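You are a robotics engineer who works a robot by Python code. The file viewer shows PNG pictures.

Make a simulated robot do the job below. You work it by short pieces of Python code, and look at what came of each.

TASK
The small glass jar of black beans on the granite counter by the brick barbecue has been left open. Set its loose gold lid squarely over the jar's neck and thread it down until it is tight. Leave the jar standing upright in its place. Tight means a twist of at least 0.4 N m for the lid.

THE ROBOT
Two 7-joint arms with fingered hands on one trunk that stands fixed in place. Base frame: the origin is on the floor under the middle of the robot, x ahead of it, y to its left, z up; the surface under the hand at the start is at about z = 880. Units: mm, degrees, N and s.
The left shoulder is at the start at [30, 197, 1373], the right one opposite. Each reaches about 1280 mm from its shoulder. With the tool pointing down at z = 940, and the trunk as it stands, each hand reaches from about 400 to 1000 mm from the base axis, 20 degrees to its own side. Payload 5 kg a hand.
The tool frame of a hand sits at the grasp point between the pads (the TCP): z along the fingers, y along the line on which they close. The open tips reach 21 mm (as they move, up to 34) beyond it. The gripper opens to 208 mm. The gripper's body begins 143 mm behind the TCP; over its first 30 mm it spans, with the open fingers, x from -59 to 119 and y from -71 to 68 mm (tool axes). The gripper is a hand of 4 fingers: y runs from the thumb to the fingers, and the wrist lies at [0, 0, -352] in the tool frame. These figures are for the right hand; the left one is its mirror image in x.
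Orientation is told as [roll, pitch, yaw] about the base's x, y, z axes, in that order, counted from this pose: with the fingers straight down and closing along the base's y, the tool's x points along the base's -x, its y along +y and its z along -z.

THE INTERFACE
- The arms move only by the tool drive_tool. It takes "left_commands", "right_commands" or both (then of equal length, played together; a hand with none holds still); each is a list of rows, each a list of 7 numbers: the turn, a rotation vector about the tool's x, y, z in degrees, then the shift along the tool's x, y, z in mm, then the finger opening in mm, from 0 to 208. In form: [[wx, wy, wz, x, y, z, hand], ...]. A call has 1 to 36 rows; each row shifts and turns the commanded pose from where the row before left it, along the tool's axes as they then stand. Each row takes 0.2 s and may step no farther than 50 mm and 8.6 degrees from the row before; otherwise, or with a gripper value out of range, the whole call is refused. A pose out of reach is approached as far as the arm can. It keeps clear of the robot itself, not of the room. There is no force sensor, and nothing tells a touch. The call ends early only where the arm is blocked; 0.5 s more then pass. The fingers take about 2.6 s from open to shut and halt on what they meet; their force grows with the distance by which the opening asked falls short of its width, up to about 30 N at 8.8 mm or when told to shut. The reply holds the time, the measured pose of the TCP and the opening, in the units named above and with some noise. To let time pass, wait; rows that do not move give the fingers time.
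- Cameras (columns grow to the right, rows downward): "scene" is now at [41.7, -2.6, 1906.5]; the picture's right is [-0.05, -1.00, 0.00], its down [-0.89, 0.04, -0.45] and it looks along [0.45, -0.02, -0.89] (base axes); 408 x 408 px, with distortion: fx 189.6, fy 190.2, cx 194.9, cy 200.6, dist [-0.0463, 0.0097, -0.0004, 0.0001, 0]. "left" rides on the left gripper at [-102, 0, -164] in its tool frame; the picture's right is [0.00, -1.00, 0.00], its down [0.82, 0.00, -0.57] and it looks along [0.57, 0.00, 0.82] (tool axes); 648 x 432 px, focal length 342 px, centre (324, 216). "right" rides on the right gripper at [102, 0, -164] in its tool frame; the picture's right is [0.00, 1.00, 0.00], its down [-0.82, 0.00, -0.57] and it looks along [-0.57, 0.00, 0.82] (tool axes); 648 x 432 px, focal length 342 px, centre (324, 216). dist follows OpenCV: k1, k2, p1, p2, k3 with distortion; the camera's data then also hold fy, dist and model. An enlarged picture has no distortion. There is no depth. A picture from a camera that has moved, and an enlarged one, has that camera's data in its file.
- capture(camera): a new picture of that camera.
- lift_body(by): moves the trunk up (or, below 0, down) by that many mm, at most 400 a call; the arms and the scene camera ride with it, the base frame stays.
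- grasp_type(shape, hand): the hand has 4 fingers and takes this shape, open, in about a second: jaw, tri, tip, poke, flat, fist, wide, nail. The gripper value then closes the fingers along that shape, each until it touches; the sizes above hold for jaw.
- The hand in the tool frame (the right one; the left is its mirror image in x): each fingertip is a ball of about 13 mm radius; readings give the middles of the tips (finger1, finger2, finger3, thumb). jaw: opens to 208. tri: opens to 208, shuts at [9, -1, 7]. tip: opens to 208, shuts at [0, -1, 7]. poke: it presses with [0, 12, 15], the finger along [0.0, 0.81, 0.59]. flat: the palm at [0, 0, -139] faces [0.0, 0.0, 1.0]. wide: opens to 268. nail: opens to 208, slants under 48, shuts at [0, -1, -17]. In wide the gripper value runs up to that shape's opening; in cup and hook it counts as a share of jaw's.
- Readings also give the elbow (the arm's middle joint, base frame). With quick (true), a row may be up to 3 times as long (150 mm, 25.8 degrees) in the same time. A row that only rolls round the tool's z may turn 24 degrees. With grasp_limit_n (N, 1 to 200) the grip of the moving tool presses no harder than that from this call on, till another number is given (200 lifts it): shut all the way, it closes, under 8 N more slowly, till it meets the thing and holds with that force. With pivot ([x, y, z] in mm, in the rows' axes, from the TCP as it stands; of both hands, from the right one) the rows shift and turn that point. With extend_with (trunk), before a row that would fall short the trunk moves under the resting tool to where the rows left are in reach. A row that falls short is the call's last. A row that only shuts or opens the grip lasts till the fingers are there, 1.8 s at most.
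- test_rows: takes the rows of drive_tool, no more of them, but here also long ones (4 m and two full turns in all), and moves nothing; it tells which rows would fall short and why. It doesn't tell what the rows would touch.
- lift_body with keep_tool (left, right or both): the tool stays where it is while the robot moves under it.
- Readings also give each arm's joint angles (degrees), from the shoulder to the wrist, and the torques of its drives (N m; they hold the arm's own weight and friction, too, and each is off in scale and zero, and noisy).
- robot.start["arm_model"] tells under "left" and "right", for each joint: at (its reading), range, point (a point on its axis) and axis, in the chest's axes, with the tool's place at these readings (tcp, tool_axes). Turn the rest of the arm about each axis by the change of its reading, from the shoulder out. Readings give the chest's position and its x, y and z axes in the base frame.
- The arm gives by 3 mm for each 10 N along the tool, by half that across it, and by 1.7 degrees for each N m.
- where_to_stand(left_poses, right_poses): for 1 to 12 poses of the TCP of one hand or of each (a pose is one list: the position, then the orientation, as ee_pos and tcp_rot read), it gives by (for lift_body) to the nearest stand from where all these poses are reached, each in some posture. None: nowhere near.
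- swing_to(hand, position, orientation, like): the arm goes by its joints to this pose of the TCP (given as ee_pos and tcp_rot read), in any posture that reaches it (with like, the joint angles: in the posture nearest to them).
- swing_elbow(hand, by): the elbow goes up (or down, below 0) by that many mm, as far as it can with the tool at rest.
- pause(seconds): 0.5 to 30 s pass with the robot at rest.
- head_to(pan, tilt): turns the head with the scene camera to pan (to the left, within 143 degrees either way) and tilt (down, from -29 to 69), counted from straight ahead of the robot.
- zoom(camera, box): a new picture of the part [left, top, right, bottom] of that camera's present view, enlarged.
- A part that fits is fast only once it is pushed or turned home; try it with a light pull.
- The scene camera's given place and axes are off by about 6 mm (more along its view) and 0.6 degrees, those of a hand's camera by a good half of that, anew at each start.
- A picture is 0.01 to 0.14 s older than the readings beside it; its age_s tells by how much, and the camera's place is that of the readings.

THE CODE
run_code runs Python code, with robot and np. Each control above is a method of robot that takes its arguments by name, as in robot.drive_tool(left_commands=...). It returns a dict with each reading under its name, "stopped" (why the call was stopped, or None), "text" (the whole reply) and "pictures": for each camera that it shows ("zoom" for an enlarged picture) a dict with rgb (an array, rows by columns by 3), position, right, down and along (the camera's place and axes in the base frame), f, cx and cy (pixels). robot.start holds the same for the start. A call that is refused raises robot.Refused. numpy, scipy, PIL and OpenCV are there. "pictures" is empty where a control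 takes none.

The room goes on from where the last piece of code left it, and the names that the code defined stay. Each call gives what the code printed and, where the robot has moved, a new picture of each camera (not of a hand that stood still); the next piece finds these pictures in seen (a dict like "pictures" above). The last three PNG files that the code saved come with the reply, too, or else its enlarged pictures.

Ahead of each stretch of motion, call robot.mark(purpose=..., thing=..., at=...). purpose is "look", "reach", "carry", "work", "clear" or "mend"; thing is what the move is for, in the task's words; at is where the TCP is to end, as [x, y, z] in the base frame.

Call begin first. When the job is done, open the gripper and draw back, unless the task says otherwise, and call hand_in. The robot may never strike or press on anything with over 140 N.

Request:
begin()

```text
The code runs in /workdir/runs/start0.
time: 0.0
left_ee_pos: [398.7, 212.3, 1129.5]
left_tcp_rot: [-0.1, 0.1, 0.1]
left_opening: 207.7
left_shape: jaw
left_fingertips: [[-36.9, 117.2, 8.0], [0.0, 117.6, 7.2], [36.9, 117.4, 8.0], [-0.9, -120.0, 6.6]]
left_joint angles: [-3.0, 7.5, 0.9, 142.1, -34.9, 37.0, 123.2]
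left_joint torques: [-7.16, -19.32, 6.77, -12.24, 0.04, 0.09, 0.1]
left_elbow: [135.8, 352.6, 1814.8]
right_ee_pos: [698.9, -231.2, 1200.0]
right_tcp_rot: [-0.1, 0.1, 0.0]
right_opening: 207.9
right_shape: jaw
right_fingertips: [[37.1, 115.4, 9.8], [-0.3, 115.9, 8.4], [-37.1, 116.1, 8.8], [-0.1, -118.9, 6.0]]
right_joint angles: [-15.8, 30.6, -18.0, 94.4, -13.1, 56.9, -82.6]
right_joint torques: [-15.57, -41.34, 4.57, -18.49, -0.26, 0.61, 0.02]
right_elbow: [300.3, -271.1, 1764.0]
trunk travel left (down, up): [-225.0, 265.0]
chest position: [3.6, 1.0, 1371.1]
chest axes: [[1.0, 0.0, -0.0032], [0.0, 1.0, -0.0002], [0.0032, 0.0002, 1.0]]
head pan, tilt: [-2.7, 63.2]
at 0 s; pictures: scene, right, left
```

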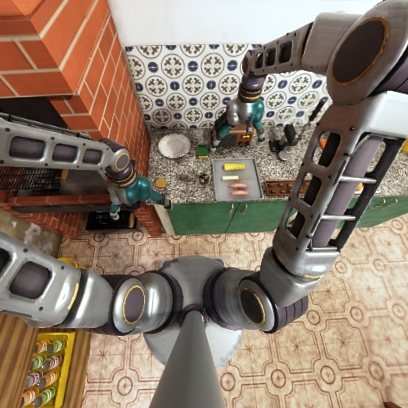

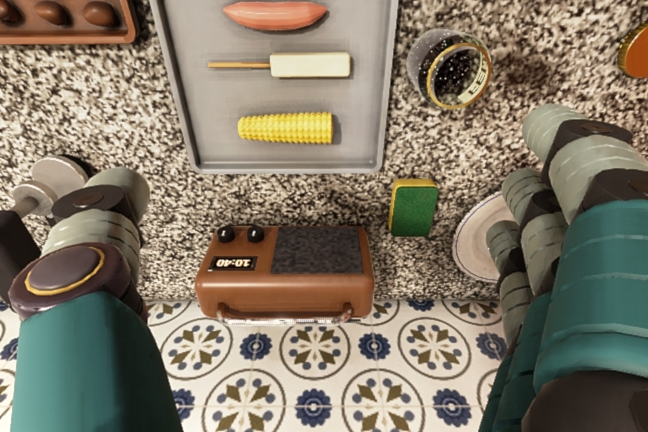

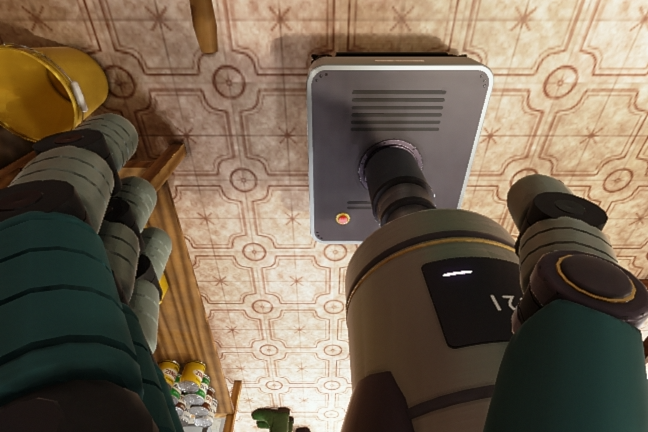

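```python
import json
st=robot.start
for k,v in st.items():
    if k not in('pictures','text'): print(k,v)
for c,p in st['pictures'].items():
    print(c,{k:v for k,v in p.items() if k!='rgb'})
z1=robot.zoom(camera='scene',box=[140,130,240,230])
z2=robot.zoom(camera='right',box=[390,10,510,130])
z3=robot.zoom(camera='right',box=[540,0,648,108])
for z in (z1,z2,z3):
    print({k:v for k,v in z['pictures']['zoom'].items() if k!='rgb'}, z['pictures']['zoom']['rgb'].shape)
```

```text
stopped None
time 0.0
left_ee_pos [398.7, 212.3, 1129.5]
left_tcp_rot [-0.1, 0.1, 0.1]
left_opening 207.7
left_shape jaw
left_fingertips [[-36.9, 117.2, 8.0], [0.0, 117.6, 7.2], [36.9, 117.4, 8.0], [-0.9, -120.0, 6.6]]
left_joint angles [-3.0, 7.5, 0.9, 142.1, -34.9, 37.0, 123.2]
left_joint torques [-7.16, -19.32, 6.77, -12.24, 0.04, 0.09, 0.1]
left_elbow [135.8, 352.6, 1814.8]
right_ee_pos [698.9, -231.2, 1200.0]
right_tcp_rot [-0.1, 0.1, 0.0]
right_opening 207.9
right_shape jaw
right_fingertips [[37.1, 115.4, 9.8], [-0.3, 115.9, 8.4], [-37.1, 116.1, 8.8], [-0.1, -118.9, 6.0]]
right_joint angles [-15.8, 30.6, -18.0, 94.4, -13.1, 56.9, -82.6]
right_joint torques [-15.57, -41.34, 4.57, -18.49, -0.26, 0.61, 0.02]
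right_elbow [300.3, -271.1, 1764.0]
trunk travel left (down, up) [-225.0, 265.0]
chest position [3.6, 1.0, 1371.1]
chest axes [[1.0, 0.0, -0.0032], [0.0, 1.0, -0.0002], [0.0032, 0.0002, 1.0]]
head pan, tilt [-2.7, 63.2]
arm_model {'left': {'at': [-2.95, 7.51, 0.9, 142.08, -34.92, 36.96, 123.21], 'range': [[-129.0, 129.0], [-84.0, 118.0], [-147.0, 147.0], [2.0, 147.0], [-164.0, 164.0], [-115.0, 115.0], [-172.0, 172.0]], 'point': [[26.1, 135.6, -165.4], [25.6, 196.6, 1.8], [43.9, 244.4, 135.9], [129.2, 351.5, 444.6], [238.0, 310.1, 353.5], [390.3, 211.3, 114.3], [390.7, 211.3, 44.3]], 'axis': [[-0.003, 0.3427, 0.9395], [0.0526, 0.9382, -0.3421], [-0.1276, -0.3334, -0.9341], [0.0681, 0.9366, -0.3436], [-0.5074, 0.3291, 0.7964], [0.5476, 0.8367, 0.0031], [-0.0053, -0.0002, 1.0]], 'slides': [False, False, False, False, False, False, False], 'tcp': [392.2, 211.4, -237.9], 'tool_axes': [[-1.0, -0.0001, -0.0053], [-0.0001, 1.0, 0.0002], [0.0053, 0.0002, -1.0]]}, 'right': {'at': [-15.75, 30.62, -18.02, 94.39, -13.15, 56.86, -82.63], 'range': [[-129.0, 129.0], [-84.0, 118.0], [-147.0, 147.0], [2.0, 147.0], [-164.0, 164.0], [-115.0, 115.0], [-172.0, 172.0]], 'point': [[26.1, -136.1, -165.4], [25.6, -197.2, 1.8], [95.5, -220.9, 124.8], [296.4, -272.2, 391.3], [437.9, -263.8, 350.0], [688.2, -231.5, 187.2], [688.6, -231.4, 117.2]], 'axis': [[0.003, 0.3431, -0.9393], [-0.2725, 0.904, 0.3293], [0.4874, -0.1654, 0.8574], [-0.0026, 0.9816, 0.1909], [0.8333, 0.1076, -0.5422], [-0.1283, 0.9917, -0.0003], [0.0054, 0.0004, -1.0]], 'slides': [False, False, False, False, False, False, False], 'tcp': [690.1, -231.3, -165.0], 'tool_axes': [[-1.0, 0.0, -0.0054], [0.0, 1.0, 0.0004], [0.0054, 0.0004, -1.0]]}}
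scene {'position': array([  41.7,   -2.6, 1906.5]), 'right': array([-4.640e-02, -9.989e-01,  4.000e-04]), 'down': array([-0.8929,  0.0413, -0.4483]), 'along': array([ 0.4478, -0.0211, -0.8939]), 'f': 189.6, 'cx': 194.9, 'cy': 200.6, 'fy': 190.2, 'dist': array([-0.0463,  0.0097, -0.0004,  0.0001,  0.    ]), 'model': 'radial', 'age_s': 0.032}
right {'position': array([ 594.7, -230.7, 1363.3]), 'right': array([0.0053, 1.    , 0.001 ]), 'down': array([ 0.8208, -0.0049,  0.5713]), 'along': array([ 0.5712, -0.0023, -0.8208]), 'f': 342.5, 'cx': 324.0, 'cy': 216.0, 'age_s': 0.03}
left {'position': array([ 502.6,  213.6, 1293.3]), 'right': array([ 5.4e-03, -1.0e+00, -7.0e-04]), 'down': array([-0.82  , -0.0048,  0.5724]), 'along': array([-0.5724, -0.0025, -0.82  ]), 'f': 342.5, 'cx': 324.0, 'cy': 216.0, 'age_s': 0.054}
{'position': array([  41.7,   -2.6, 1906.5]), 'right': array([-4.640e-02, -9.989e-01,  4.000e-04]), 'down': array([-0.8929,  0.0413, -0.4483]), 'along': array([ 0.4478, -0.0211, -0.8939]), 'f': 766.0, 'cx': 224.1, 'cy': 287.9, 'age_s': 0.032} (408, 408, 3)
{'position': array([ 594.7, -230.7, 1363.3]), 'right': array([0.0053, 1.    , 0.001 ]), 'down': array([ 0.8208, -0.0049,  0.5713]), 'along': array([ 0.5712, -0.0023, -0.8208]), 'f': 1233.0, 'cx': -129.6, 'cy': 741.6, 'age_s': 0.03} (432, 648, 3)
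{'position': array([ 594.7, -230.7, 1363.3]), 'right': array([0.0053, 1.    , 0.001 ]), 'down': array([ 0.8208, -0.0049,  0.5713]), 'along': array([ 0.5712, -0.0023, -0.8208]), 'f': 1370.0, 'cx': -648.0, 'cy': 864.0, 'age_s': 0.03} (432, 648, 3)
at 0 s; pictures: 002_zoom.png, 003_zoom.png, 004_zoom.png
```

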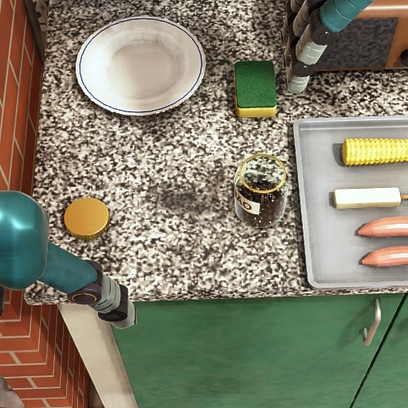

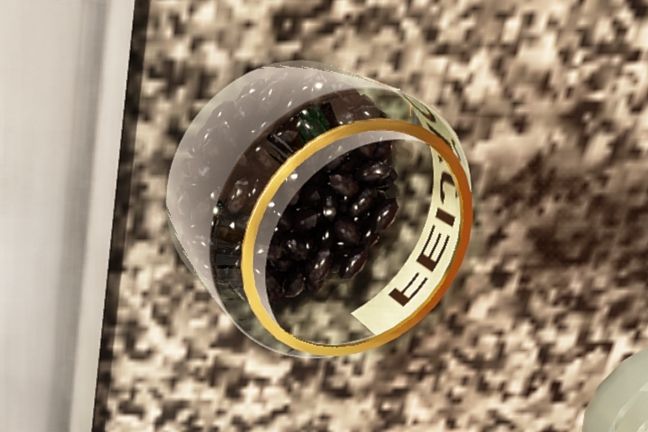

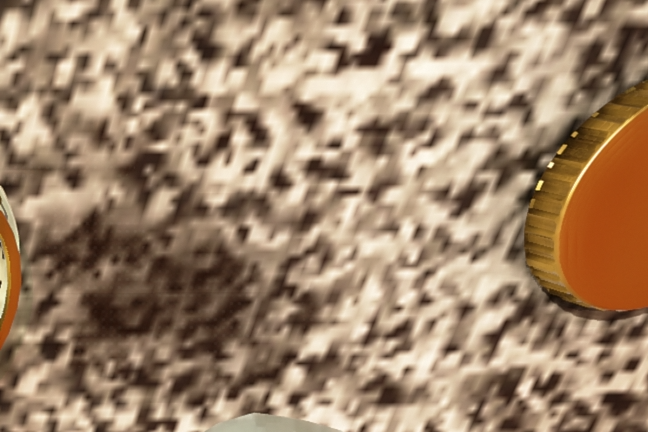

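```python
from PIL import Image
import cv2
def Z(cam,box,name=None):
    p=robot.zoom(camera=cam,box=box)['pictures']['zoom']
    if name: Image.fromarray(p['rgb']).save(name)
    return p
def ray(p,u,v):
    d=p['along']+p['right']*(u-p['cx'])/p['f']+p['down']*(v-p['cy'])/p.get('fy',p['f'])
    return d/np.linalg.norm(d)
def onz(p,u,v,z):
    d=ray(p,u,v); return p['position']+d*(z-p['position'][2])/d[2]
def proj(p,X):
    X=np.atleast_2d(X)-p['position']
    a=X@p['along']
    return np.c_[p['cx']+p['f']*(X@p['right'])/a, p['cy']+p.get('fy',p['f'])*(X@p['down'])/a]
def big(p,name,s=2.5):
    im=Image.fromarray(p['rgb']); im.resize((int(im.width*s),int(im.height*s)),Image.BICUBIC).save(name)
sj=Z('scene',[188,160,220,192]); sl=Z('scene',[146,168,178,200])
sw=Z('scene',[100,90,300,290])
big(sj,'sj.png',2);big(sl,'sl.png',2);big(sw,'sw.png',2.5)
for p in (sj,sl,sw): print({k:v for k,v in p.items() if k!='rgb'})
```

```text
{'position': array([  41.7,   -2.6, 1906.5]), 'right': array([-4.640e-02, -9.989e-01,  4.000e-04]), 'down': array([-0.8929,  0.0413, -0.4483]), 'along': array([ 0.4478, -0.0211, -0.8939]), 'f': 2406.0, 'cx': 88.0, 'cy': 515.8, 'age_s': 0.032}
{'position': array([  41.7,   -2.6, 1906.5]), 'right': array([-4.640e-02, -9.989e-01,  4.000e-04]), 'down': array([-0.8929,  0.0413, -0.4483]), 'along': array([ 0.4478, -0.0211, -0.8939]), 'f': 2406.0, 'cx': 622.7, 'cy': 414.7, 'age_s': 0.032}
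{'position': array([  41.7,   -2.6, 1906.5]), 'right': array([-4.640e-02, -9.989e-01,  4.000e-04]), 'down': array([-0.8929,  0.0413, -0.4483]), 'along': array([ 0.4478, -0.0211, -0.8939]), 'f': 376.8, 'cx': 193.4, 'cy': 225.7, 'age_s': 0.032}
at 0 s; pictures: sj.png, sl.png, sw.png
```

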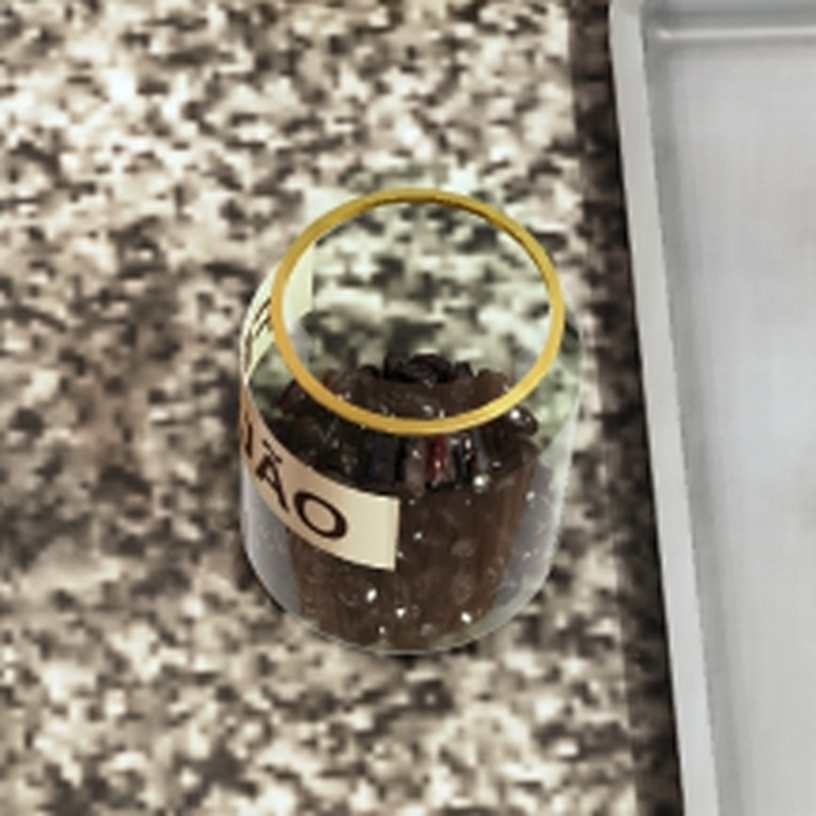

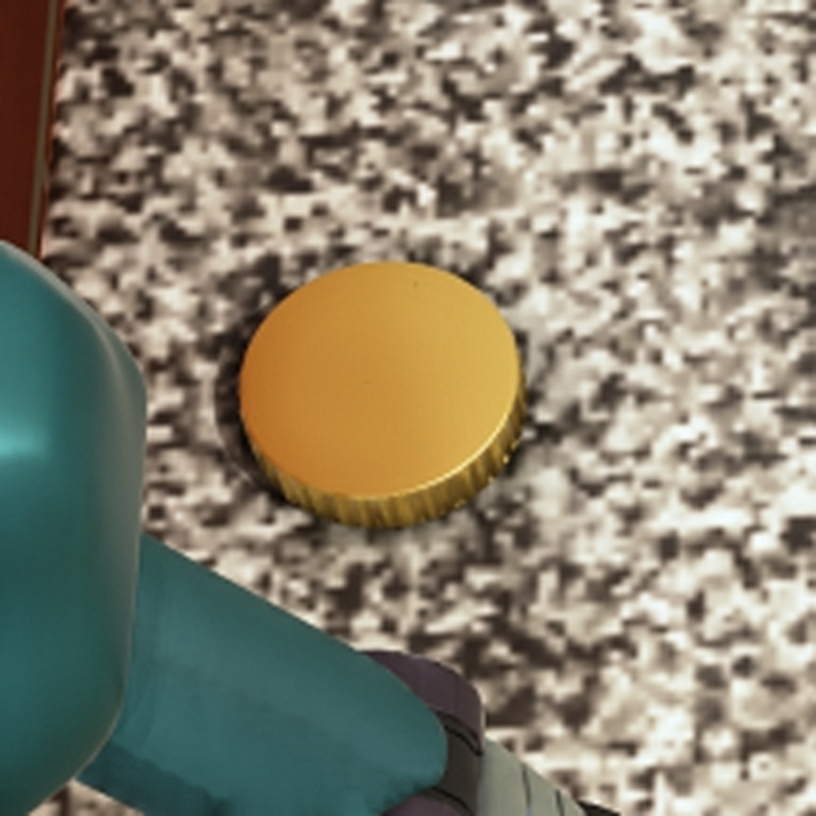

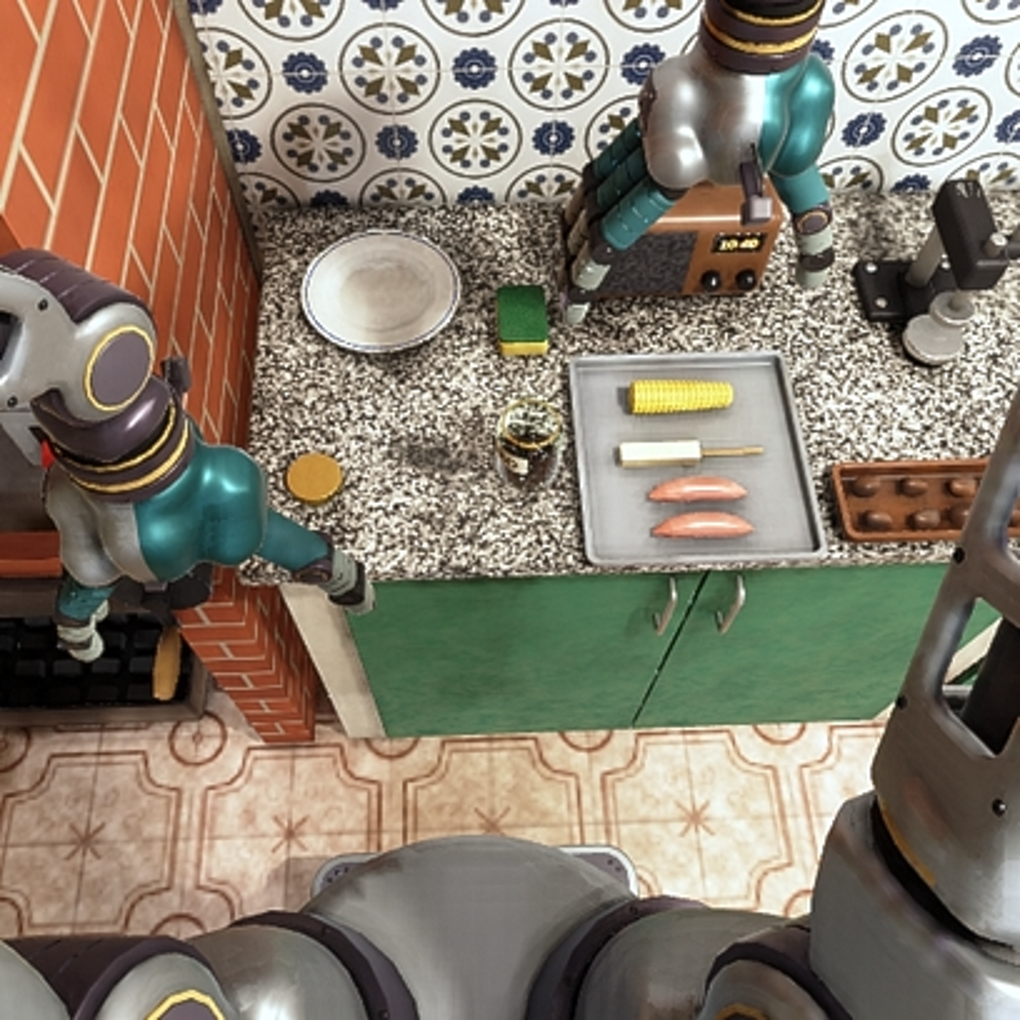

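```python
from scipy.optimize import least_squares
rj=z2['pictures']['zoom']; rl=z3['pictures']['zoom']
def tri(rs):
    A=np.zeros((3,3));b=np.zeros(3)
    for o,d in rs:
        M=np.eye(3)-np.outer(d,d);A+=M;b+=M@o
    X=np.linalg.solve(A,b)
    return X,[np.linalg.norm(np.cross(X-o,d)) for o,d in rs]
def goldmask(p):
    h=cv2.cvtColor(p['rgb'],cv2.COLOR_RGB2HSV)
    return ((h[...,1]>130)&(h[...,2]>90)&(h[...,0]>5)&(h[...,0]<32)).astype(np.uint8)
def outer(p):
    m=goldmask(p); m=cv2.morphologyEx(m,cv2.MORPH_CLOSE,np.ones((3,3),np.uint8))
    cs,_=cv2.findContours(m,cv2.RETR_EXTERNAL,cv2.CHAIN_APPROX_NONE)
    c=max(cs,key=lambda c:cv2.contourArea(cv2.convexHull(c)))
    return c[:,0,:].astype(float)
def circ(P):
    A=np.c_[2*P[:,0],2*P[:,1],np.ones(len(P))];s=np.linalg.lstsq(A,(P[:,:2]**2).sum(1),rcond=None)[0]
    r=np.sqrt(s[2]+s[0]**2+s[1]**2); return s[0],s[1],r,np.std(np.hypot(P[:,0]-s[0],P[:,1]-s[1]))
cs_=cv2.convexHull(outer(sj).astype(np.int32))[:,0]+.5; cr_=cv2.convexHull(outer(rj).astype(np.int32))[:,0]+.5
for z in (940,950,960,970,980,990,1000):
    print(z,np.round(circ(np.array([onz(sj,u,v,z) for u,v in cs_])),1),np.round(circ(np.array([onz(rj,u,v,z) for u,v in cr_])),1))
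# tray corners etc
sw1=z1['pictures']['zoom']; R0=st['pictures']['right']
def T(a,b): return tri([(sw['position'],ray(sw,a[0]/2.5,a[1]/2.5)),(R0['position'],ray(R0,*b))])
print('tray far-left',T((571,358),(381,171)))
print('tray far-right',T((778,353),(192,170)))
print('stick end',T((763,451),(208,65)))
for z in (880,890,900):
    print('lid',z,np.round(circ(np.array([onz(sl,u/2,v/2,z) for u,v in [(240,390),(380,262),(521,375),(370,497),(280,300),(480,290),(480,455),(275,460)]])),1))
for n,uv in dict(fl=(240,585),fr=(940,562),bl=(262,215),bl2=(258,285),trayNL=(588,562),trayFL=(571,358),sponge=(524,352),plate=(380,350)).items():
    print(n,np.round(onz(sw,uv[0]/2.5,uv[1]/2.5,880)))
print('jar bottom near', onz(sj,400/2,655/2,880))
```

```text
940 [ 7.188e+02 -9.280e+01  3.570e+01  3.000e-01] [ 6.92e+02 -7.23e+01  3.71e+01  2.00e-01]
950 [ 7.118e+02 -9.180e+01  3.540e+01  3.000e-01] [ 6.897e+02 -7.600e+01  3.620e+01  2.000e-01]
960 [ 7.048e+02 -9.090e+01  3.500e+01  3.000e-01] [ 6.874e+02 -7.980e+01  3.530e+01  2.000e-01]
970 [ 6.978e+02 -9.000e+01  3.460e+01  3.000e-01] [ 6.851e+02 -8.350e+01  3.440e+01  2.000e-01]
980 [ 6.908e+02 -8.900e+01  3.430e+01  3.000e-01] [ 6.828e+02 -8.720e+01  3.360e+01  2.000e-01]
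990 [ 6.837e+02 -8.810e+01  3.390e+01  3.000e-01] [ 6.805e+02 -9.100e+01  3.270e+01  2.000e-01]
1000 [ 6.767e+02 -8.720e+01  3.350e+01  3.000e-01] [ 6.782e+02 -9.470e+01  3.180e+01  2.000e-01]
tray far-left (array([ 814.18785165, -152.29108523,  942.54597943]), [np.float64(1.5372285690652738), np.float64(1.537228569065437)])
tray far-right (array([ 810.01070983, -415.21901082,  943.26213349]), [np.float64(3.1801539973193877), np.float64(3.180153997319306)])
stick end (array([ 681.05046761, -377.93184127,  914.36286869]), [np.float64(5.2731905694127414), np.float64(5.273190569412826)])
lid 880 [6.926e+02 1.837e+02 3.480e+01 4.000e-01]
lid 890 [6.862e+02 1.818e+02 3.450e+01 4.000e-01]
lid 900 [6.799e+02 1.800e+02 3.420e+01 4.000e-01]
fl [542. 268. 880.]
fr [ 533. -584.  880.]
bl [1156.  277.  880.]
bl2 [1018.  275.  880.]
trayNL [ 553. -154.  880.]
trayFL [ 866. -161.  880.]
sponge [879. -98. 880.]
plate [892. 100. 880.]
jar bottom near [657.89054489 -87.26311642 880.        ]
at 0 s; pictures: none, as the robot has not moved
```

```python
sb=Z('scene',[0,0,240,240]); big(sb,'sb.png',2.5)
sc=Z('scene',[110,110,200,200]); big(sc,'sc.png',2.5)
sh=Z('scene',[195,60,285,150]); big(sh,'sh.png',2.5)
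for p in (sb,sc,sh): print({k:v for k,v in p.items() if k in('f','cx','cy')})
```

```text
{'f': 305.4, 'cx': 332.0, 'cy': 341.0}
{'f': 844.1, 'cx': 384.9, 'cy': 410.1}
{'f': 823.3, 'cx': 1.8, 'cy': 627.6}
at 0 s; pictures: sb.png, sc.png, sh.png
```

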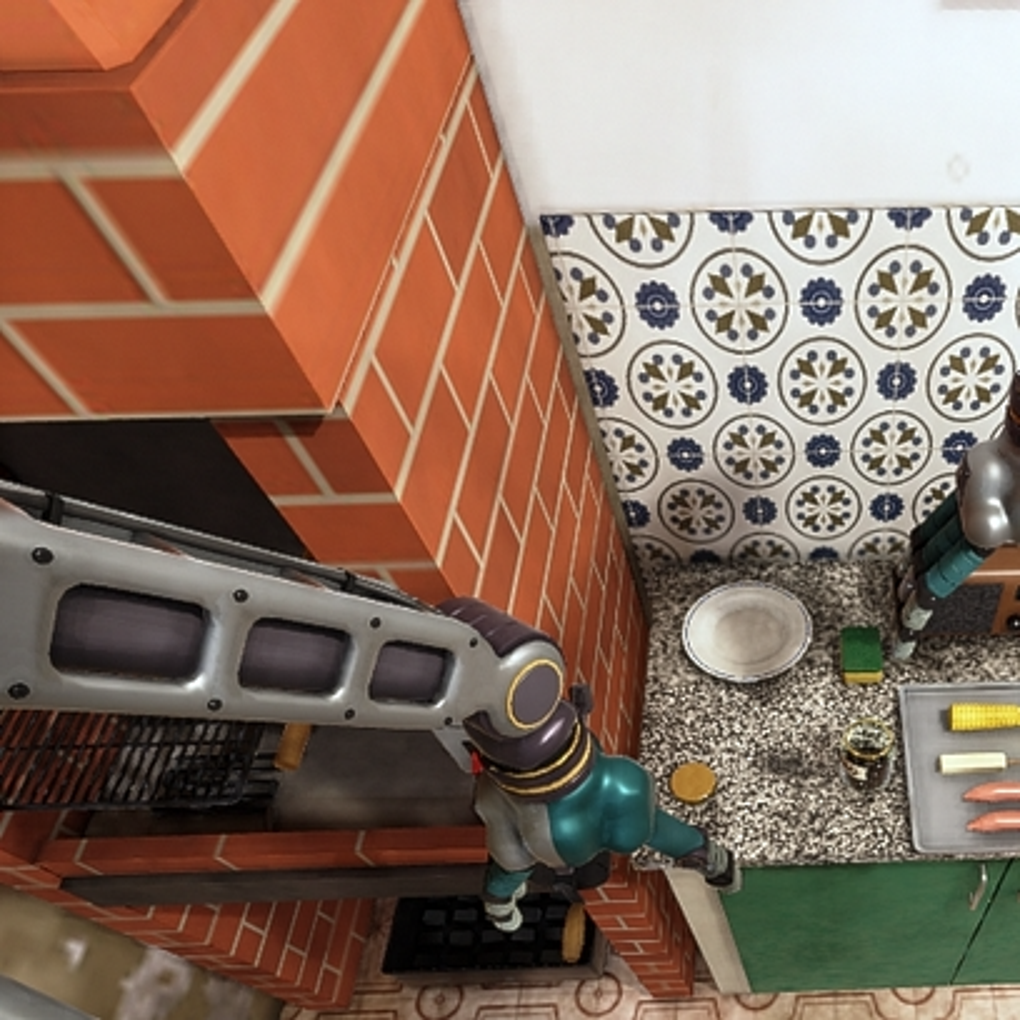

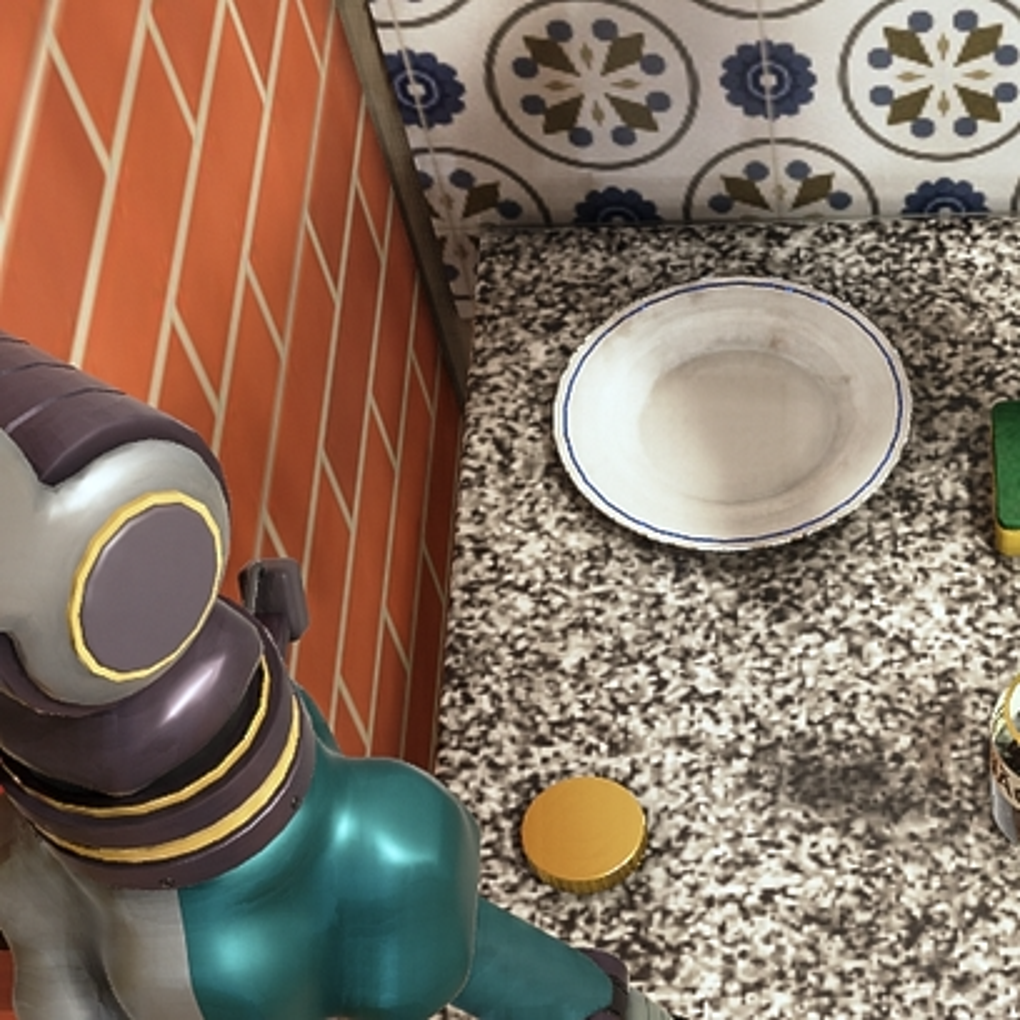

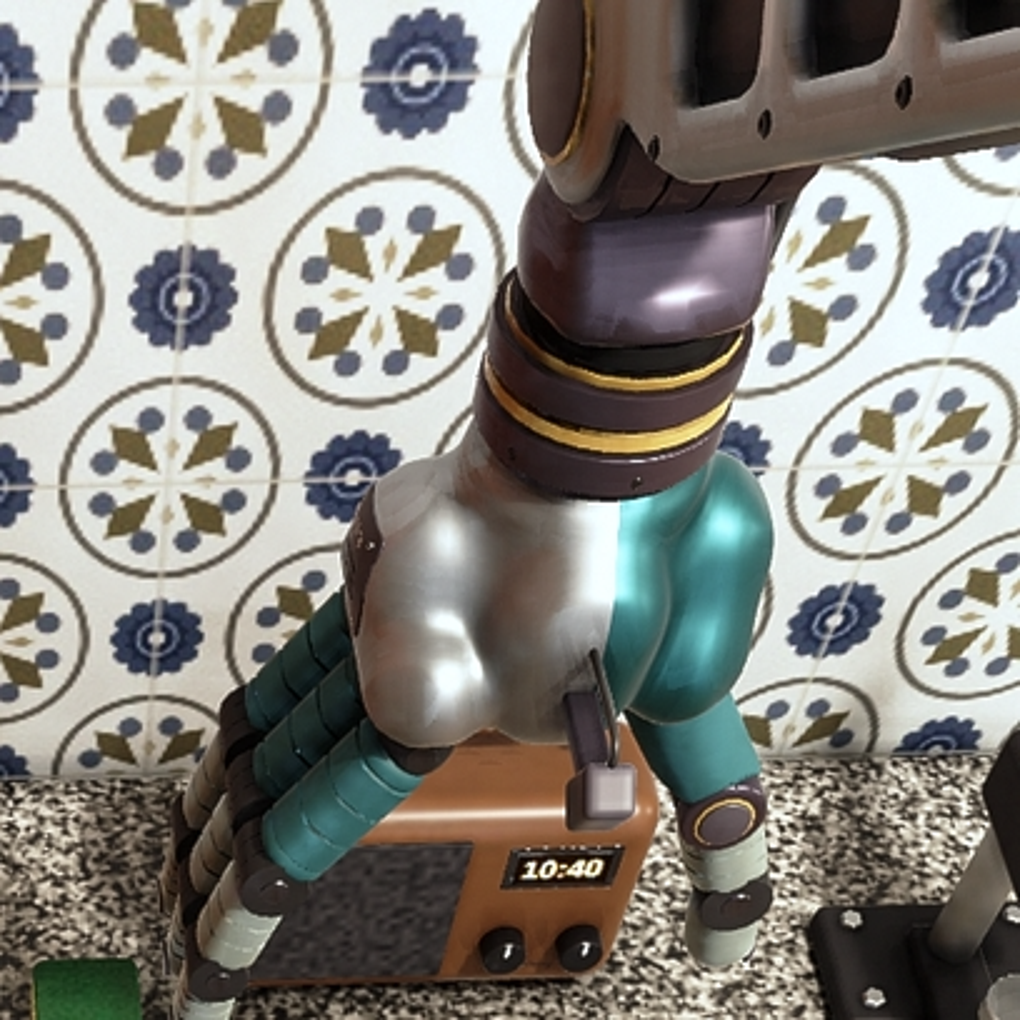

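```python
from scipy.spatial.transform import Rotation as Rot, Slerp
np.set_printoptions(suppress=True,precision=1,linewidth=160)
def onx(p,u,v,x):
    d=ray(p,u,v); return p['position']+d*(x-p['position'][0])/d[0]
print('floor corner',onz(sb,692/2.5,996/2.5,0),onz(sb,655/2.5,996/2.5,0))
print('back edge',onx(sc,465/2.5,410/2.5,1150),onx(sc,340/2.5,30/2.5,1150),onx(sb,470/2.5,50/2.5,1150))
x0=onz(sb,692/2.5,996/2.5,0)[0]
print('front edge',[onx(sb,u/2.5,v/2.5,x0) for u,v in [(345,412),(440,570),(132,90),(330,412),(628,885)]])
R0m=np.diag([-1.,1,-1])
def RM(rpy): return Rot.from_euler('xyz',rpy,degrees=True).as_matrix()@R0m
def RPY(M): return Rot.from_matrix(M@R0m.T).as_euler('xyz',degrees=True)
AM=st['arm_model']
def fk(h,q,rd=st):
    m=AM[h]; Rm=np.eye(3); t=np.zeros(3); pts=[]
    for i in range(7):
        a=np.array(m['axis'][i]);a/=np.linalg.norm(a);p=np.array(m['point'][i])
        pts.append(Rm@p+t)
        Ri=Rot.from_rotvec(a*np.radians(q[i]-m['at'][i])).as_matrix()
        t=Rm@(p-Ri@p)+t; Rm=Rm@Ri
    C=np.array(rd['chest axes']).T; c=np.array(rd['chest position'])
    return C@(Rm@np.array(m['tcp'])+t)+c, C@Rm@np.array(m['tool_axes']).T, [C@p+c for p in pts]
def ik(h,P,M,q0,w=0.02):
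    rg=np.array(AM[h]['range'])
    def f(q):
        p,m,_=fk(h,q); return np.r_[p-P,300*Rot.from_matrix(m@M.T).as_rotvec(),w*(q-q0)]
    s=least_squares(f,np.clip(q0,rg[:,0]+1,rg[:,1]-1),bounds=(rg[:,0],rg[:,1])); return s.x,np.linalg.norm(s.fun[:6])
qR=np.array(st['right_joint angles']);qL=np.array(st['left_joint angles'])
for P,y in [((685,181,1000),90),((685,181,912),90),((690,-87,1000),90),((690,-87,1000),60),((690,-87,1000),0),((690,-87,1000),-90),((690,-87,1000),-180)]:
    q0=qR.copy(); q0[6]=qR[6]-y
    q,e=ik('right',np.array(P),RM([0,0,y]),q0); print(P,y,q,round(e,1),fk('right',q)[2][3])
def holdM(az,pitch):
    z=np.array([np.cos(np.radians(az))*np.cos(np.radians(pitch)),np.sin(np.radians(az))*np.cos(np.radians(pitch)),-np.sin(np.radians(pitch))])
    y=np.array([-np.sin(np.radians(az)),np.cos(np.radians(az)),0]); return np.c_[np.cross(y,z),y,z]
for az in (0,-15,-30,-45):
  for pt in (15,25,35):
    M=holdM(az,pt); q,e=ik('left',np.array([690,-87,925.])-15*M[:,2],M,qL); print(az,pt,RPY(M),q,round(e,1),fk('left',q)[2][3],fk('left',q)[2][5])
```

```text
floor corner [603.7 323.3   0. ] [608.1 417.6   0. ]
back edge [1150.   309.1  730. ] [1150.   316.3 1049.4] [1150.   317.3 1573.7]
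front edge [array([ 603.7,  331.3, 1546.6]), array([ 603.7,  329.5, 1396.1]), array([ 603.7,  343.4, 1724.9]), array([ 603.7,  342.1, 1546.9]), array([603.7, 323.5, 690.7])]
(685, 181, 1000) 90 [ -36.8   63.7  -14.1   80.8   -6.6   46.4 -145.7] 0.0 [ 393.7  -11.9 1625.6]
(685, 181, 912) 90 [ -35.    70.9  -14.4   79.2   -5.9   40.6 -146.2] 0.0 [ 416.7    6.4 1571.5]
(690, -87, 1000) 90 [ -20.6   49.7  -17.2   97.8  -11.2   37.5 -161.9] 0.0 [ 400.2 -172.9 1677. ]
(690, -87, 1000) 60 [ -20.6   49.7  -17.2   97.8  -11.2   37.5 -131.9] 0.0 [ 400.2 -172.9 1677. ]
(690, -87, 1000) 0 [-20.6  49.7 -17.2  97.8 -11.2  37.5 -71.9] 0.0 [ 400.2 -172.9 1677. ]
(690, -87, 1000) -90 [-20.6  49.7 -17.2  97.8 -11.2  37.5  18.1] 0.0 [ 400.2 -173.  1677. ]
(690, -87, 1000) -180 [-20.6  49.7 -17.2  97.9 -11.2  37.5 108.1] 0.0 [ 400.2 -173.  1677. ]
0 15 [  0. -75.   0.] [-43.9  88.1 -13.7 118.3  40.8 -85.2  97.6] 0.0 [ 381.7 -116.9 1460.4] [ 335.3  -87.  1020. ]
0 25 [  0. -65.   0.] [-47.8  81.1 -17.2 121.8  39.3 -69.8  98. ] 0.0 [ 360.7 -116.  1523. ] [ 357.2  -87.  1080.2]
0 35 [  0. -55.   0.] [-52.5  75.5 -23.2 122.9  36.4 -51.9  99.9] 0.0 [ 330.6 -117.5 1574.4] [ 389.2  -87.  1135.6]
-15 15 [  0. -75. -15.] [-22.8  83.7  -9.  123.4   9.1 -95.8  83.2] 0.0 [ 474.6   32.4 1444.3] [ 347.4    4.8 1020. ]
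-15 25 [  0. -65. -15.] [-29.6  76.5 -12.7 126.8  12.6 -80.   87.2] 0.0 [ 447.1    9.3 1516.8] [ 368.5   -0.9 1080.2]
-15 35 [  0. -55. -15.] [-35.7  70.1 -17.3 127.4  13.3 -62.   90.3] 0.0 [ 413.1   -4.5 1579.1] [ 399.4   -9.2 1135.6]
-30 15 [ -0. -75. -30.] [  0.8  77.9  -2.  123.7 -23.4 -86.5  63.8] 0.0 [ 506.   225.  1424.5] [ 382.8   90.3 1020. ]
-30 25 [  0. -65. -30.] [ -9.5  71.   -6.9 127.1 -14.5 -75.4  71.5] 0.0 [ 490.1  169.7 1505.6] [ 401.8   79.4 1080.2]
-30 35 [ -0. -55. -30.] [-18.8  65.  -11.9 127.7  -9.4 -60.3  78. ] 0.0 [ 459.4  125.4 1574. ] [ 429.5   63.4 1135.6]
-45 15 [  0. -75. -45.] [ 17.2  73.3   4.6 119.  -48.2 -65.7  60.2] 0.0 [ 479.9  358.1 1416.9] [ 439.2  163.8 1020. ]
-45 25 [  0. -65. -45.] [  6.6  66.5  -0.7 122.6 -38.6 -59.2  65.5] 0.0 [ 482.2  298.9 1496.7] [ 454.6  148.3 1080.2]
-45 35 [ -0. -55. -45.] [ -3.8  61.   -5.7 123.5 -32.1 -48.9  71.8] 0.0 [ 467.8  241.1 1564. ] [ 477.3  125.7 1135.6]
at 0 s; pictures: none, as the robot has not moved
```

```python
CMD={'right':[np.array([698.9,-231.2,1200.0]),RM([0,0,0]),208.],'left':[np.array([398.7,212.3,1129.5]),RM([0,0,0]),208.]}
def ease(n):
    t=np.arange(1,n+1)/n; return t*t*(3-2*t)
def trap(n,a=0.25):
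    t=(np.arange(n)+.5)/n; v=np.minimum(1,np.minimum(t,1-t)/a); return np.cumsum(v)/v.sum()
def bez(pts,s):
    pts=[np.array(p,float) for p in pts]
    while len(pts)>1: pts=[a+(b-a)*s for a,b in zip(pts[:-1],pts[1:])]
    return pts[0]
def path(h,ctrl,M1,g1,n,start=None,rot_end=1.0,g_end=1.0,prof=trap):
    P0,M0,g0=start or CMD[h]
    ss=np.linspace(0,1,400); C=np.array([bez([P0]+list(ctrl),s) for s in ss]); L=np.r_[0,np.cumsum(np.linalg.norm(np.diff(C,axis=0),axis=1))]+1e-9*ss
    rv=Rot.from_matrix(M0.T@M1).as_rotvec(); out=[]
    nr=max(1,int(round(n*rot_end))); sr=np.r_[prof(nr),np.ones(n-nr)]
    for s,r in zip(prof(n),sr):
        P=np.array([np.interp(s*L[-1],L,C[:,k]) for k in range(3)])
        out.append([P,M0@Rot.from_rotvec(rv*r).as_matrix(),g0+(g1-g0)*min(1,s/g_end)])
    return out
def rows(h,poses):
    P,M,_=CMD[h]; out=[]
    for P1,M1,g in poses:
        out.append([float(x) for x in np.r_[np.degrees(Rot.from_matrix(M.T@M1).as_rotvec()),M.T@(P1-P),g]]); P,M=P1,M1
    return out
LOG=[]
def show(r,hs=('right','left')):
    print('t',r['time'],'stopped',r['stopped'])
    for h in hs:
        print(h,r[h+'_ee_pos'],r[h+'_tcp_rot'],'cmd',CMD[h][0],RPY(CMD[h][1]),'open',r[h+'_opening'],r[h+'_shape'])
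        print('   tips',r[h+'_fingertips']); print('   q',r[h+'_joint angles'],'tau',r[h+'_joint torques'],'elbow',r[h+'_elbow'])
def go(right=None,left=None,**kw):
    global last
    a={}
    if right: a['right_commands']=rows('right',right)
    if left: a['left_commands']=rows('left',left)
    r=robot.drive_tool(**a,**kw)
    if right: CMD['right']=list(right[-1])
    if left: CMD['left']=list(left[-1])
    last=r; LOG.append(r); show(r,[h for h,p in(('right',right),('left',left)) if p]); return r
def test(right=None,left=None):
    a={}
    if right: a['right_commands']=rows('right',right)
    if left: a['left_commands']=rows('left',left)
    for k,v in a.items():
        v=np.array(v); print(k,'max turn',np.linalg.norm(v[:,:3],axis=1).max(),'max step',np.linalg.norm(v[:,3:6],axis=1).max())
    r=robot.test_rows(**a); print(r['text']); return r
pr=path('right',[(690,150,1170),(683,183,1000)],RM([0,0,90]),105,16,rot_end=0.95)
t=test(right=pr)
```

```text
right_commands max turn 7.988165680473383 max step 40.90137700555147
every row is in reach
right fingertips at the last pose, as now bent (base frame): [[565.0, 146.0, 993.0], [565.0, 183.0, 993.0], [565.0, 220.0, 993.0], [800.0, 183.0, 996.0]]
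at 0 s; pictures: scene
```

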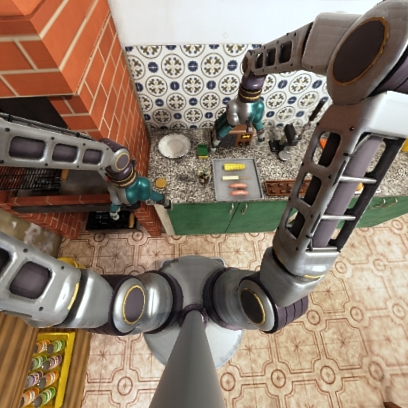

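```python
rjA=Z('right',[390,25,516,109]); rlA=Z('right',[540,12,648,84]); rwA=Z('right',[380,0,648,179])
robot.mark(purpose='reach',thing='gold lid',at=[683,183,1000])
r=go(right=pr)
rB=r['pictures'].get('right'); print(r['pictures'].keys())
big(rjA,'rjA.png',1.6)
```

```text
t 4.5 stopped None
right [680.0, 182.2, 1001.9] [0.0, -0.2, 90.1] cmd [ 683.  183. 1000.] [ 0.  0. 90.] open 104.2 jaw
   tips [[36.2, 64.3, 8.2], [-0.1, 65.1, 8.1], [-37.3, 65.3, 7.8], [-0.5, -68.2, 6.1]]
   q [-25.3, 61.7, 4.7, 82.7, -29.3, 49.2, -130.3] tau [-17.28, -54.0, 8.93, -15.49, -0.21, 0.71, -0.02] elbow [426.8, -81.2, 1616.5]
dict_keys([])
at 4 s; pictures: scene, right, rjA.png
```

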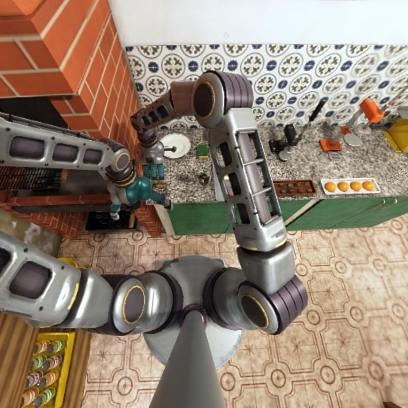

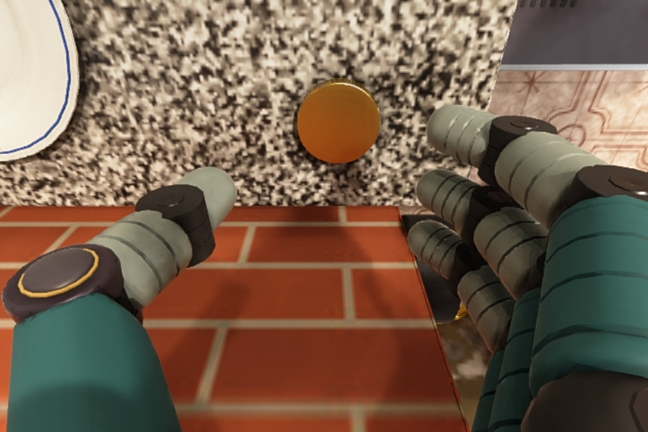

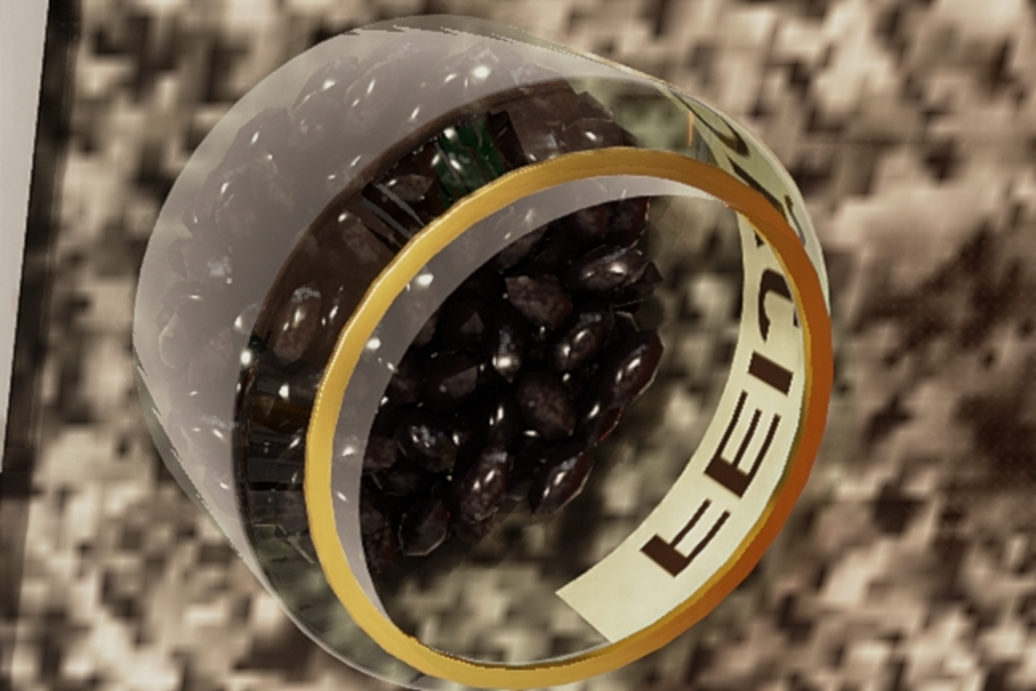

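```python
rB=seen['right']; print({k:v for k,v in rB.items() if k!='rgb'})
rlB=Z('right',[258,68,420,176]); big(rlB,'rlB.png',1.6); big(rlA,'rlA.png',1.6)
print({k:v for k,v in rlB.items() if k!='rgb'})
# stereo by plane sweep on granite
def ortho(p,xs,ys,z):
    X,Y=np.meshgrid(xs,ys,indexing='ij'); uv=proj(p,np.c_[X.ravel(),Y.ravel(),np.full(X.size,z)])-.5
    g=cv2.cvtColor(p['rgb'],cv2.COLOR_RGB2GRAY).astype(np.float32)
    return cv2.remap(g,uv[:,0].reshape(X.shape).astype(np.float32),uv[:,1].reshape(X.shape).astype(np.float32),cv2.INTER_LINEAR)
rwB=Z('right',[150,0,450,200])
for z in (870,880,890):
    xs=np.arange(640,760,.5); ys=np.arange(100,140,.5)
    A=ortho(rwA,np.arange(620,780,.5),np.arange(75,165,.5),z); B=ortho(rwB,xs,ys,z)
    c=cv2.matchTemplate(A,cv2.GaussianBlur(B,(0,0),1.5),cv2.TM_CCOEFF_NORMED); i,j=np.unravel_index(c.argmax(),c.shape)
    print(z,round(c.max(),2),'A-B shift',i*.5-20,j*.5-25)
```

```text
{'position': array([ 679. ,   80.2, 1164.1]), 'right': array([-1.,  0.,  0.]), 'down': array([0. , 0.8, 0.6]), 'along': array([-0. ,  0.6, -0.8]), 'f': 342.5, 'cx': 324.0, 'cy': 216.0, 'age_s': 0.047}
{'position': array([ 679. ,   80.2, 1164.1]), 'right': array([-1.,  0.,  0.]), 'down': array([0. , 0.8, 0.6]), 'along': array([-0. ,  0.6, -0.8]), 'f': 1370.0, 'cx': 264.0, 'cy': 592.0, 'age_s': 0.047}
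870 0.93 A-B shift 5.0 8.0
880 0.91 A-B shift 3.0 2.0
890 0.84 A-B shift 1.5 -3.5
at 4 s; pictures: rlB.png, rlA.png
```

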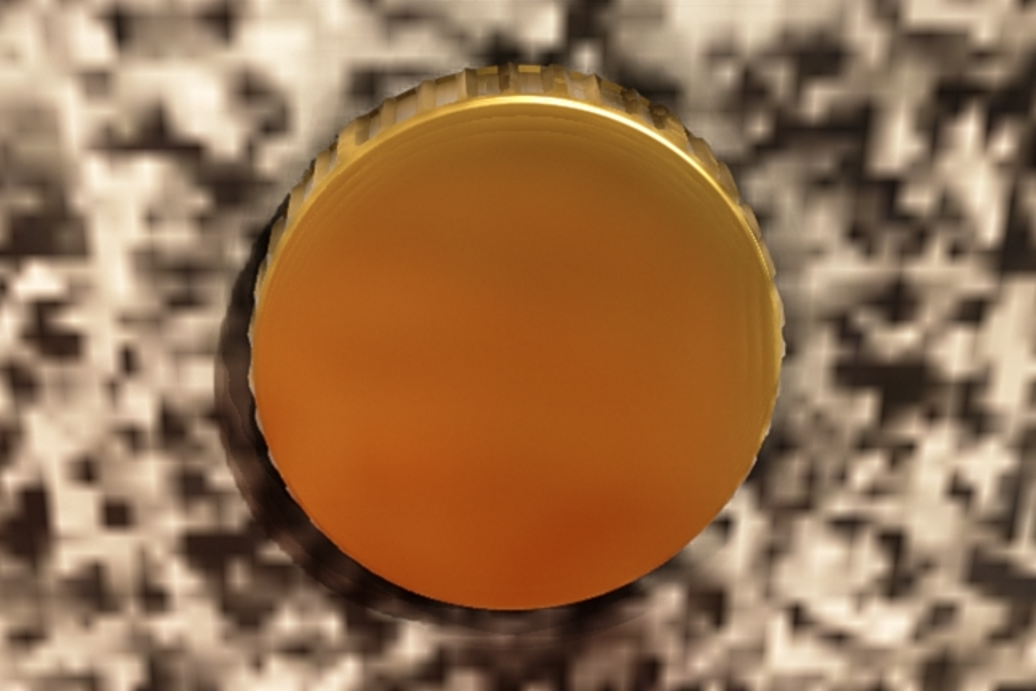

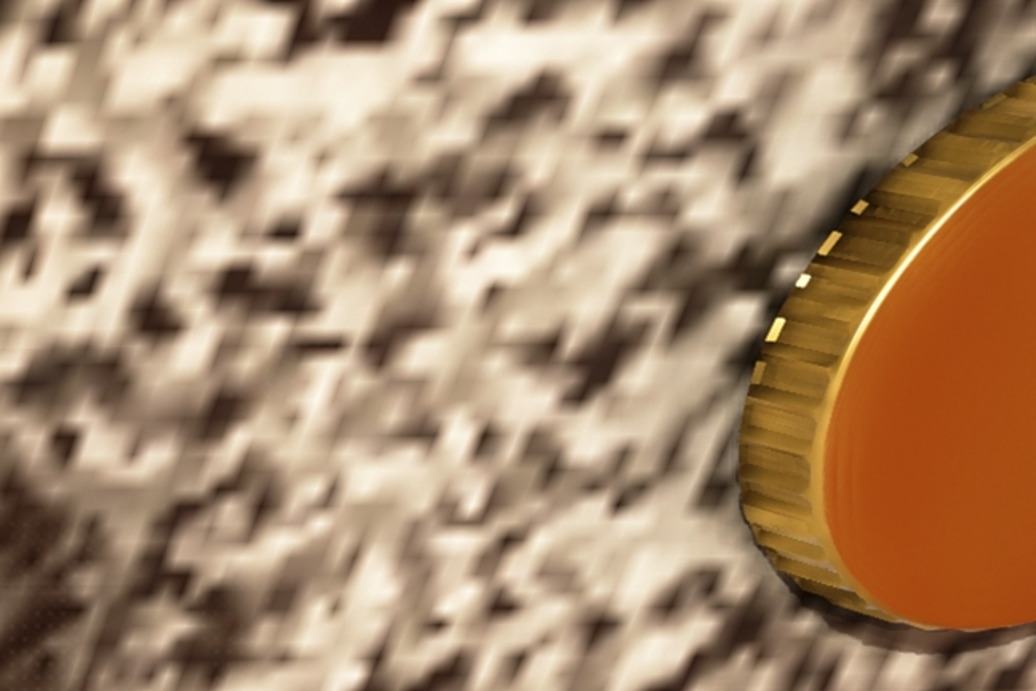

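```python
np.set_printoptions(suppress=True,precision=2,linewidth=160)
def inside(p,X,m=3):
    uv=proj(p,X);h,w=p['rgb'].shape[:2]; return np.all((uv[:,0]>m)&(uv[:,0]<w-m)&(uv[:,1]>m)&(uv[:,1]<h-m))
def matches(pa,pb,centres,z=880,half=14,srch=16,thr=0.7,bl=1.5):
    out=[]
    for x,y in centres:
        cor=np.array([[x+a,y+b,z] for a in(-half,half) for b in(-half,half)])
        if not(inside(pa,cor) and inside(pb,cor)): continue
        A=ortho(pa,np.arange(x-half-srch,x+half+srch+.1,.5),np.arange(y-half-srch,y+half+srch+.1,.5),z)
        B=ortho(pb,np.arange(x-half,x+half+.1,.5),np.arange(y-half,y+half+.1,.5),z)
        c=cv2.matchTemplate(cv2.GaussianBlur(A,(0,0),bl),cv2.GaussianBlur(B,(0,0),bl),cv2.TM_CCOEFF_NORMED); i,j=np.unravel_index(c.argmax(),c.shape)
        if c.max()<thr or min(i,j)<1 or max(i,j)>c.shape[0]-2: continue
        di=.5*(c[i-1,j]-c[i+1,j])/(c[i-1,j]-2*c[i,j]+c[i+1,j]); dj=.5*(c[i,j-1]-c[i,j+1])/(c[i,j-1]-2*c[i,j]+c[i,j+1])
        out.append((pa,proj(pa,[x+(i+di)*.5-srch,y+(j+dj)*.5-srch,z])[0],pb,proj(pb,[x,y,z])[0]))
    return out
grid=[(x,y) for x in range(570,900,20) for y in range(-40,265,20) if np.hypot(x-672,y-182)>62 and np.hypot(x-690,y+87)>75]
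for p,n in ((sw1,'scene'),(sc,'scene'),(sl,'scene'),(sj,'scene'),(sw,'scene'),(rwA,'right'),(rwB,'right'),(rlA,'right'),(rlB,'right'),(rjA,'right'),(rB,'right'),(R0,'right'),(rj,'right')): p['cam']=n
m1=matches(rwA,rB,grid); m2=matches(sw1,rB,grid,thr=.65,bl=2.5); m3=matches(sw1,rwA,grid,thr=.65,bl=2.5)
print(len(m1),len(m2),len(m3))
CAL={'right':np.zeros(6),'left':np.zeros(6),'scene':np.zeros(6)}
def cal(p,C=None):
    c=(C or CAL)[p['cam']]; M=np.c_[p['right'],p['down'],p['along']]; M2=M@Rot.from_rotvec(np.radians(c[3:])).as_matrix()
    q=dict(p); q['position']=p['position']+M@c[:3]; q['right'],q['down'],q['along']=M2.T; return q
MS=m1+m2+m3
def res(x):
    C={'right':x[:6],'scene':x[6:12]}; z=x[12]; cache={}
    def g(p):
        if id(p) not in cache: cache[id(p)]=cal(p,C)
        return cache[id(p)]
    r=[(onz(g(a),*ua,z)-onz(g(b),*ub,z))[:2]/0.8 for a,ua,b,ub in MS]
    return np.r_[np.concatenate(r),x[:3]/2.2,x[3:6]/.25,x[6:9]/4,x[9:12]/.4,(z-880)/8]
s=least_squares(res,np.r_[np.zeros(12),880],loss='soft_l1'); print(s.x, np.sqrt(np.diag(np.linalg.inv(s.jac.T@s.jac)))); print('rms',np.median(np.abs(s.fun[:-13]))*.8)
CAL['right'],CAL['scene'],ZC=s.x[:6],s.x[6:12],s.x[12]
topB=np.array([(254,350),(262,430),(330,545),(420,597),(515,610),(620,590),(715,520),(778,400),(778,310),(725,190),(640,122),(525,96),(400,122),(295,222)])/1.6
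topA=np.array([(1030,146),(950,208),(880,298),(835,390),(820,480),(835,560),(890,617),(950,630),(1030,617)])/1.6
botA=np.array([(1030,80),(950,125),(860,200),(780,315),(740,420),(742,505),(790,585)])/1.6
for z in (880,885,890,895,900):
    print(z,np.array(circ(np.array([onz(cal(rlB),*u,z) for u in topB]))),np.array(circ(np.array([onz(cal(rlA),*u,z) for u in topA]))),np.array(circ(np.array([onz(cal(rlA),*u,z) for u in botA]))),
      np.array(circ(np.array([onz(cal(sl),u/2,v/2,z) for u,v in [(240,390),(380,262),(521,375),(370,497),(280,300),(480,290),(480,455),(275,460)]]))))
for z in (960,970,980,990):
    print(z,np.array(circ(np.array([onz(cal(sj),u,v,z) for u,v in cs_]))),np.array(circ(np.array([onz(cal(rj),u,v,z) for u,v in cr_]))))
```

```text
10 14 74
[ -1.94   1.85   0.11   0.38  -0.04   0.12   1.9   -1.3   17.66  -0.45  -0.17  -0.14 882.23] [2.08 2.03 2.   0.19 0.16 0.2  3.46 3.4  6.51 0.17 0.17 0.21 3.23]
rms 0.11530926829806987
880 [668.3  184.74  35.35   0.21] [672.06 193.33  34.23   0.36] [670.   181.54  34.3    0.15] [680.56 181.83  34.1    0.41]
885 [668.53 182.93  34.73   0.2 ] [671.27 188.93  33.88   0.35] [669.24 177.26  33.94   0.15] [677.45 180.91  33.93   0.41]
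890 [668.75 181.12  34.11   0.2 ] [670.49 184.53  33.53   0.35] [668.48 172.99  33.59   0.15] [674.33 179.99  33.76   0.41]
895 [668.97 179.32  33.49   0.19] [669.71 180.13  33.17   0.34] [667.72 168.71  33.24   0.15] [671.22 179.06  33.59   0.41]
900 [669.19 177.51  32.87   0.19] [668.93 175.73  32.82   0.34] [666.96 164.43  32.88   0.15] [668.1  178.14  33.42   0.41]
960 [692.59 -87.34  34.14   0.31] [686.7  -81.44  35.32   0.21]
970 [685.69 -86.45  33.78   0.31] [684.47 -85.18  34.44   0.2 ]
980 [678.8  -85.57  33.41   0.3 ] [682.23 -88.92  33.57   0.2 ]
990 [671.91 -84.68  33.05   0.3 ] [679.99 -92.66  32.7    0.19]
at 4 s; pictures: none, as the robot has not moved
```

```python
sr=Z('scene',[250,90,408,248]); big(sr,'sr.png',2.5)
sj2=Z('scene',[180,150,230,200]); big(sj2,'sj2.png',2.5)
r=robot.capture(camera='right'); print(r['text'])
```

```text
taken
at 4 s; pictures: sr.png, sj2.png
```

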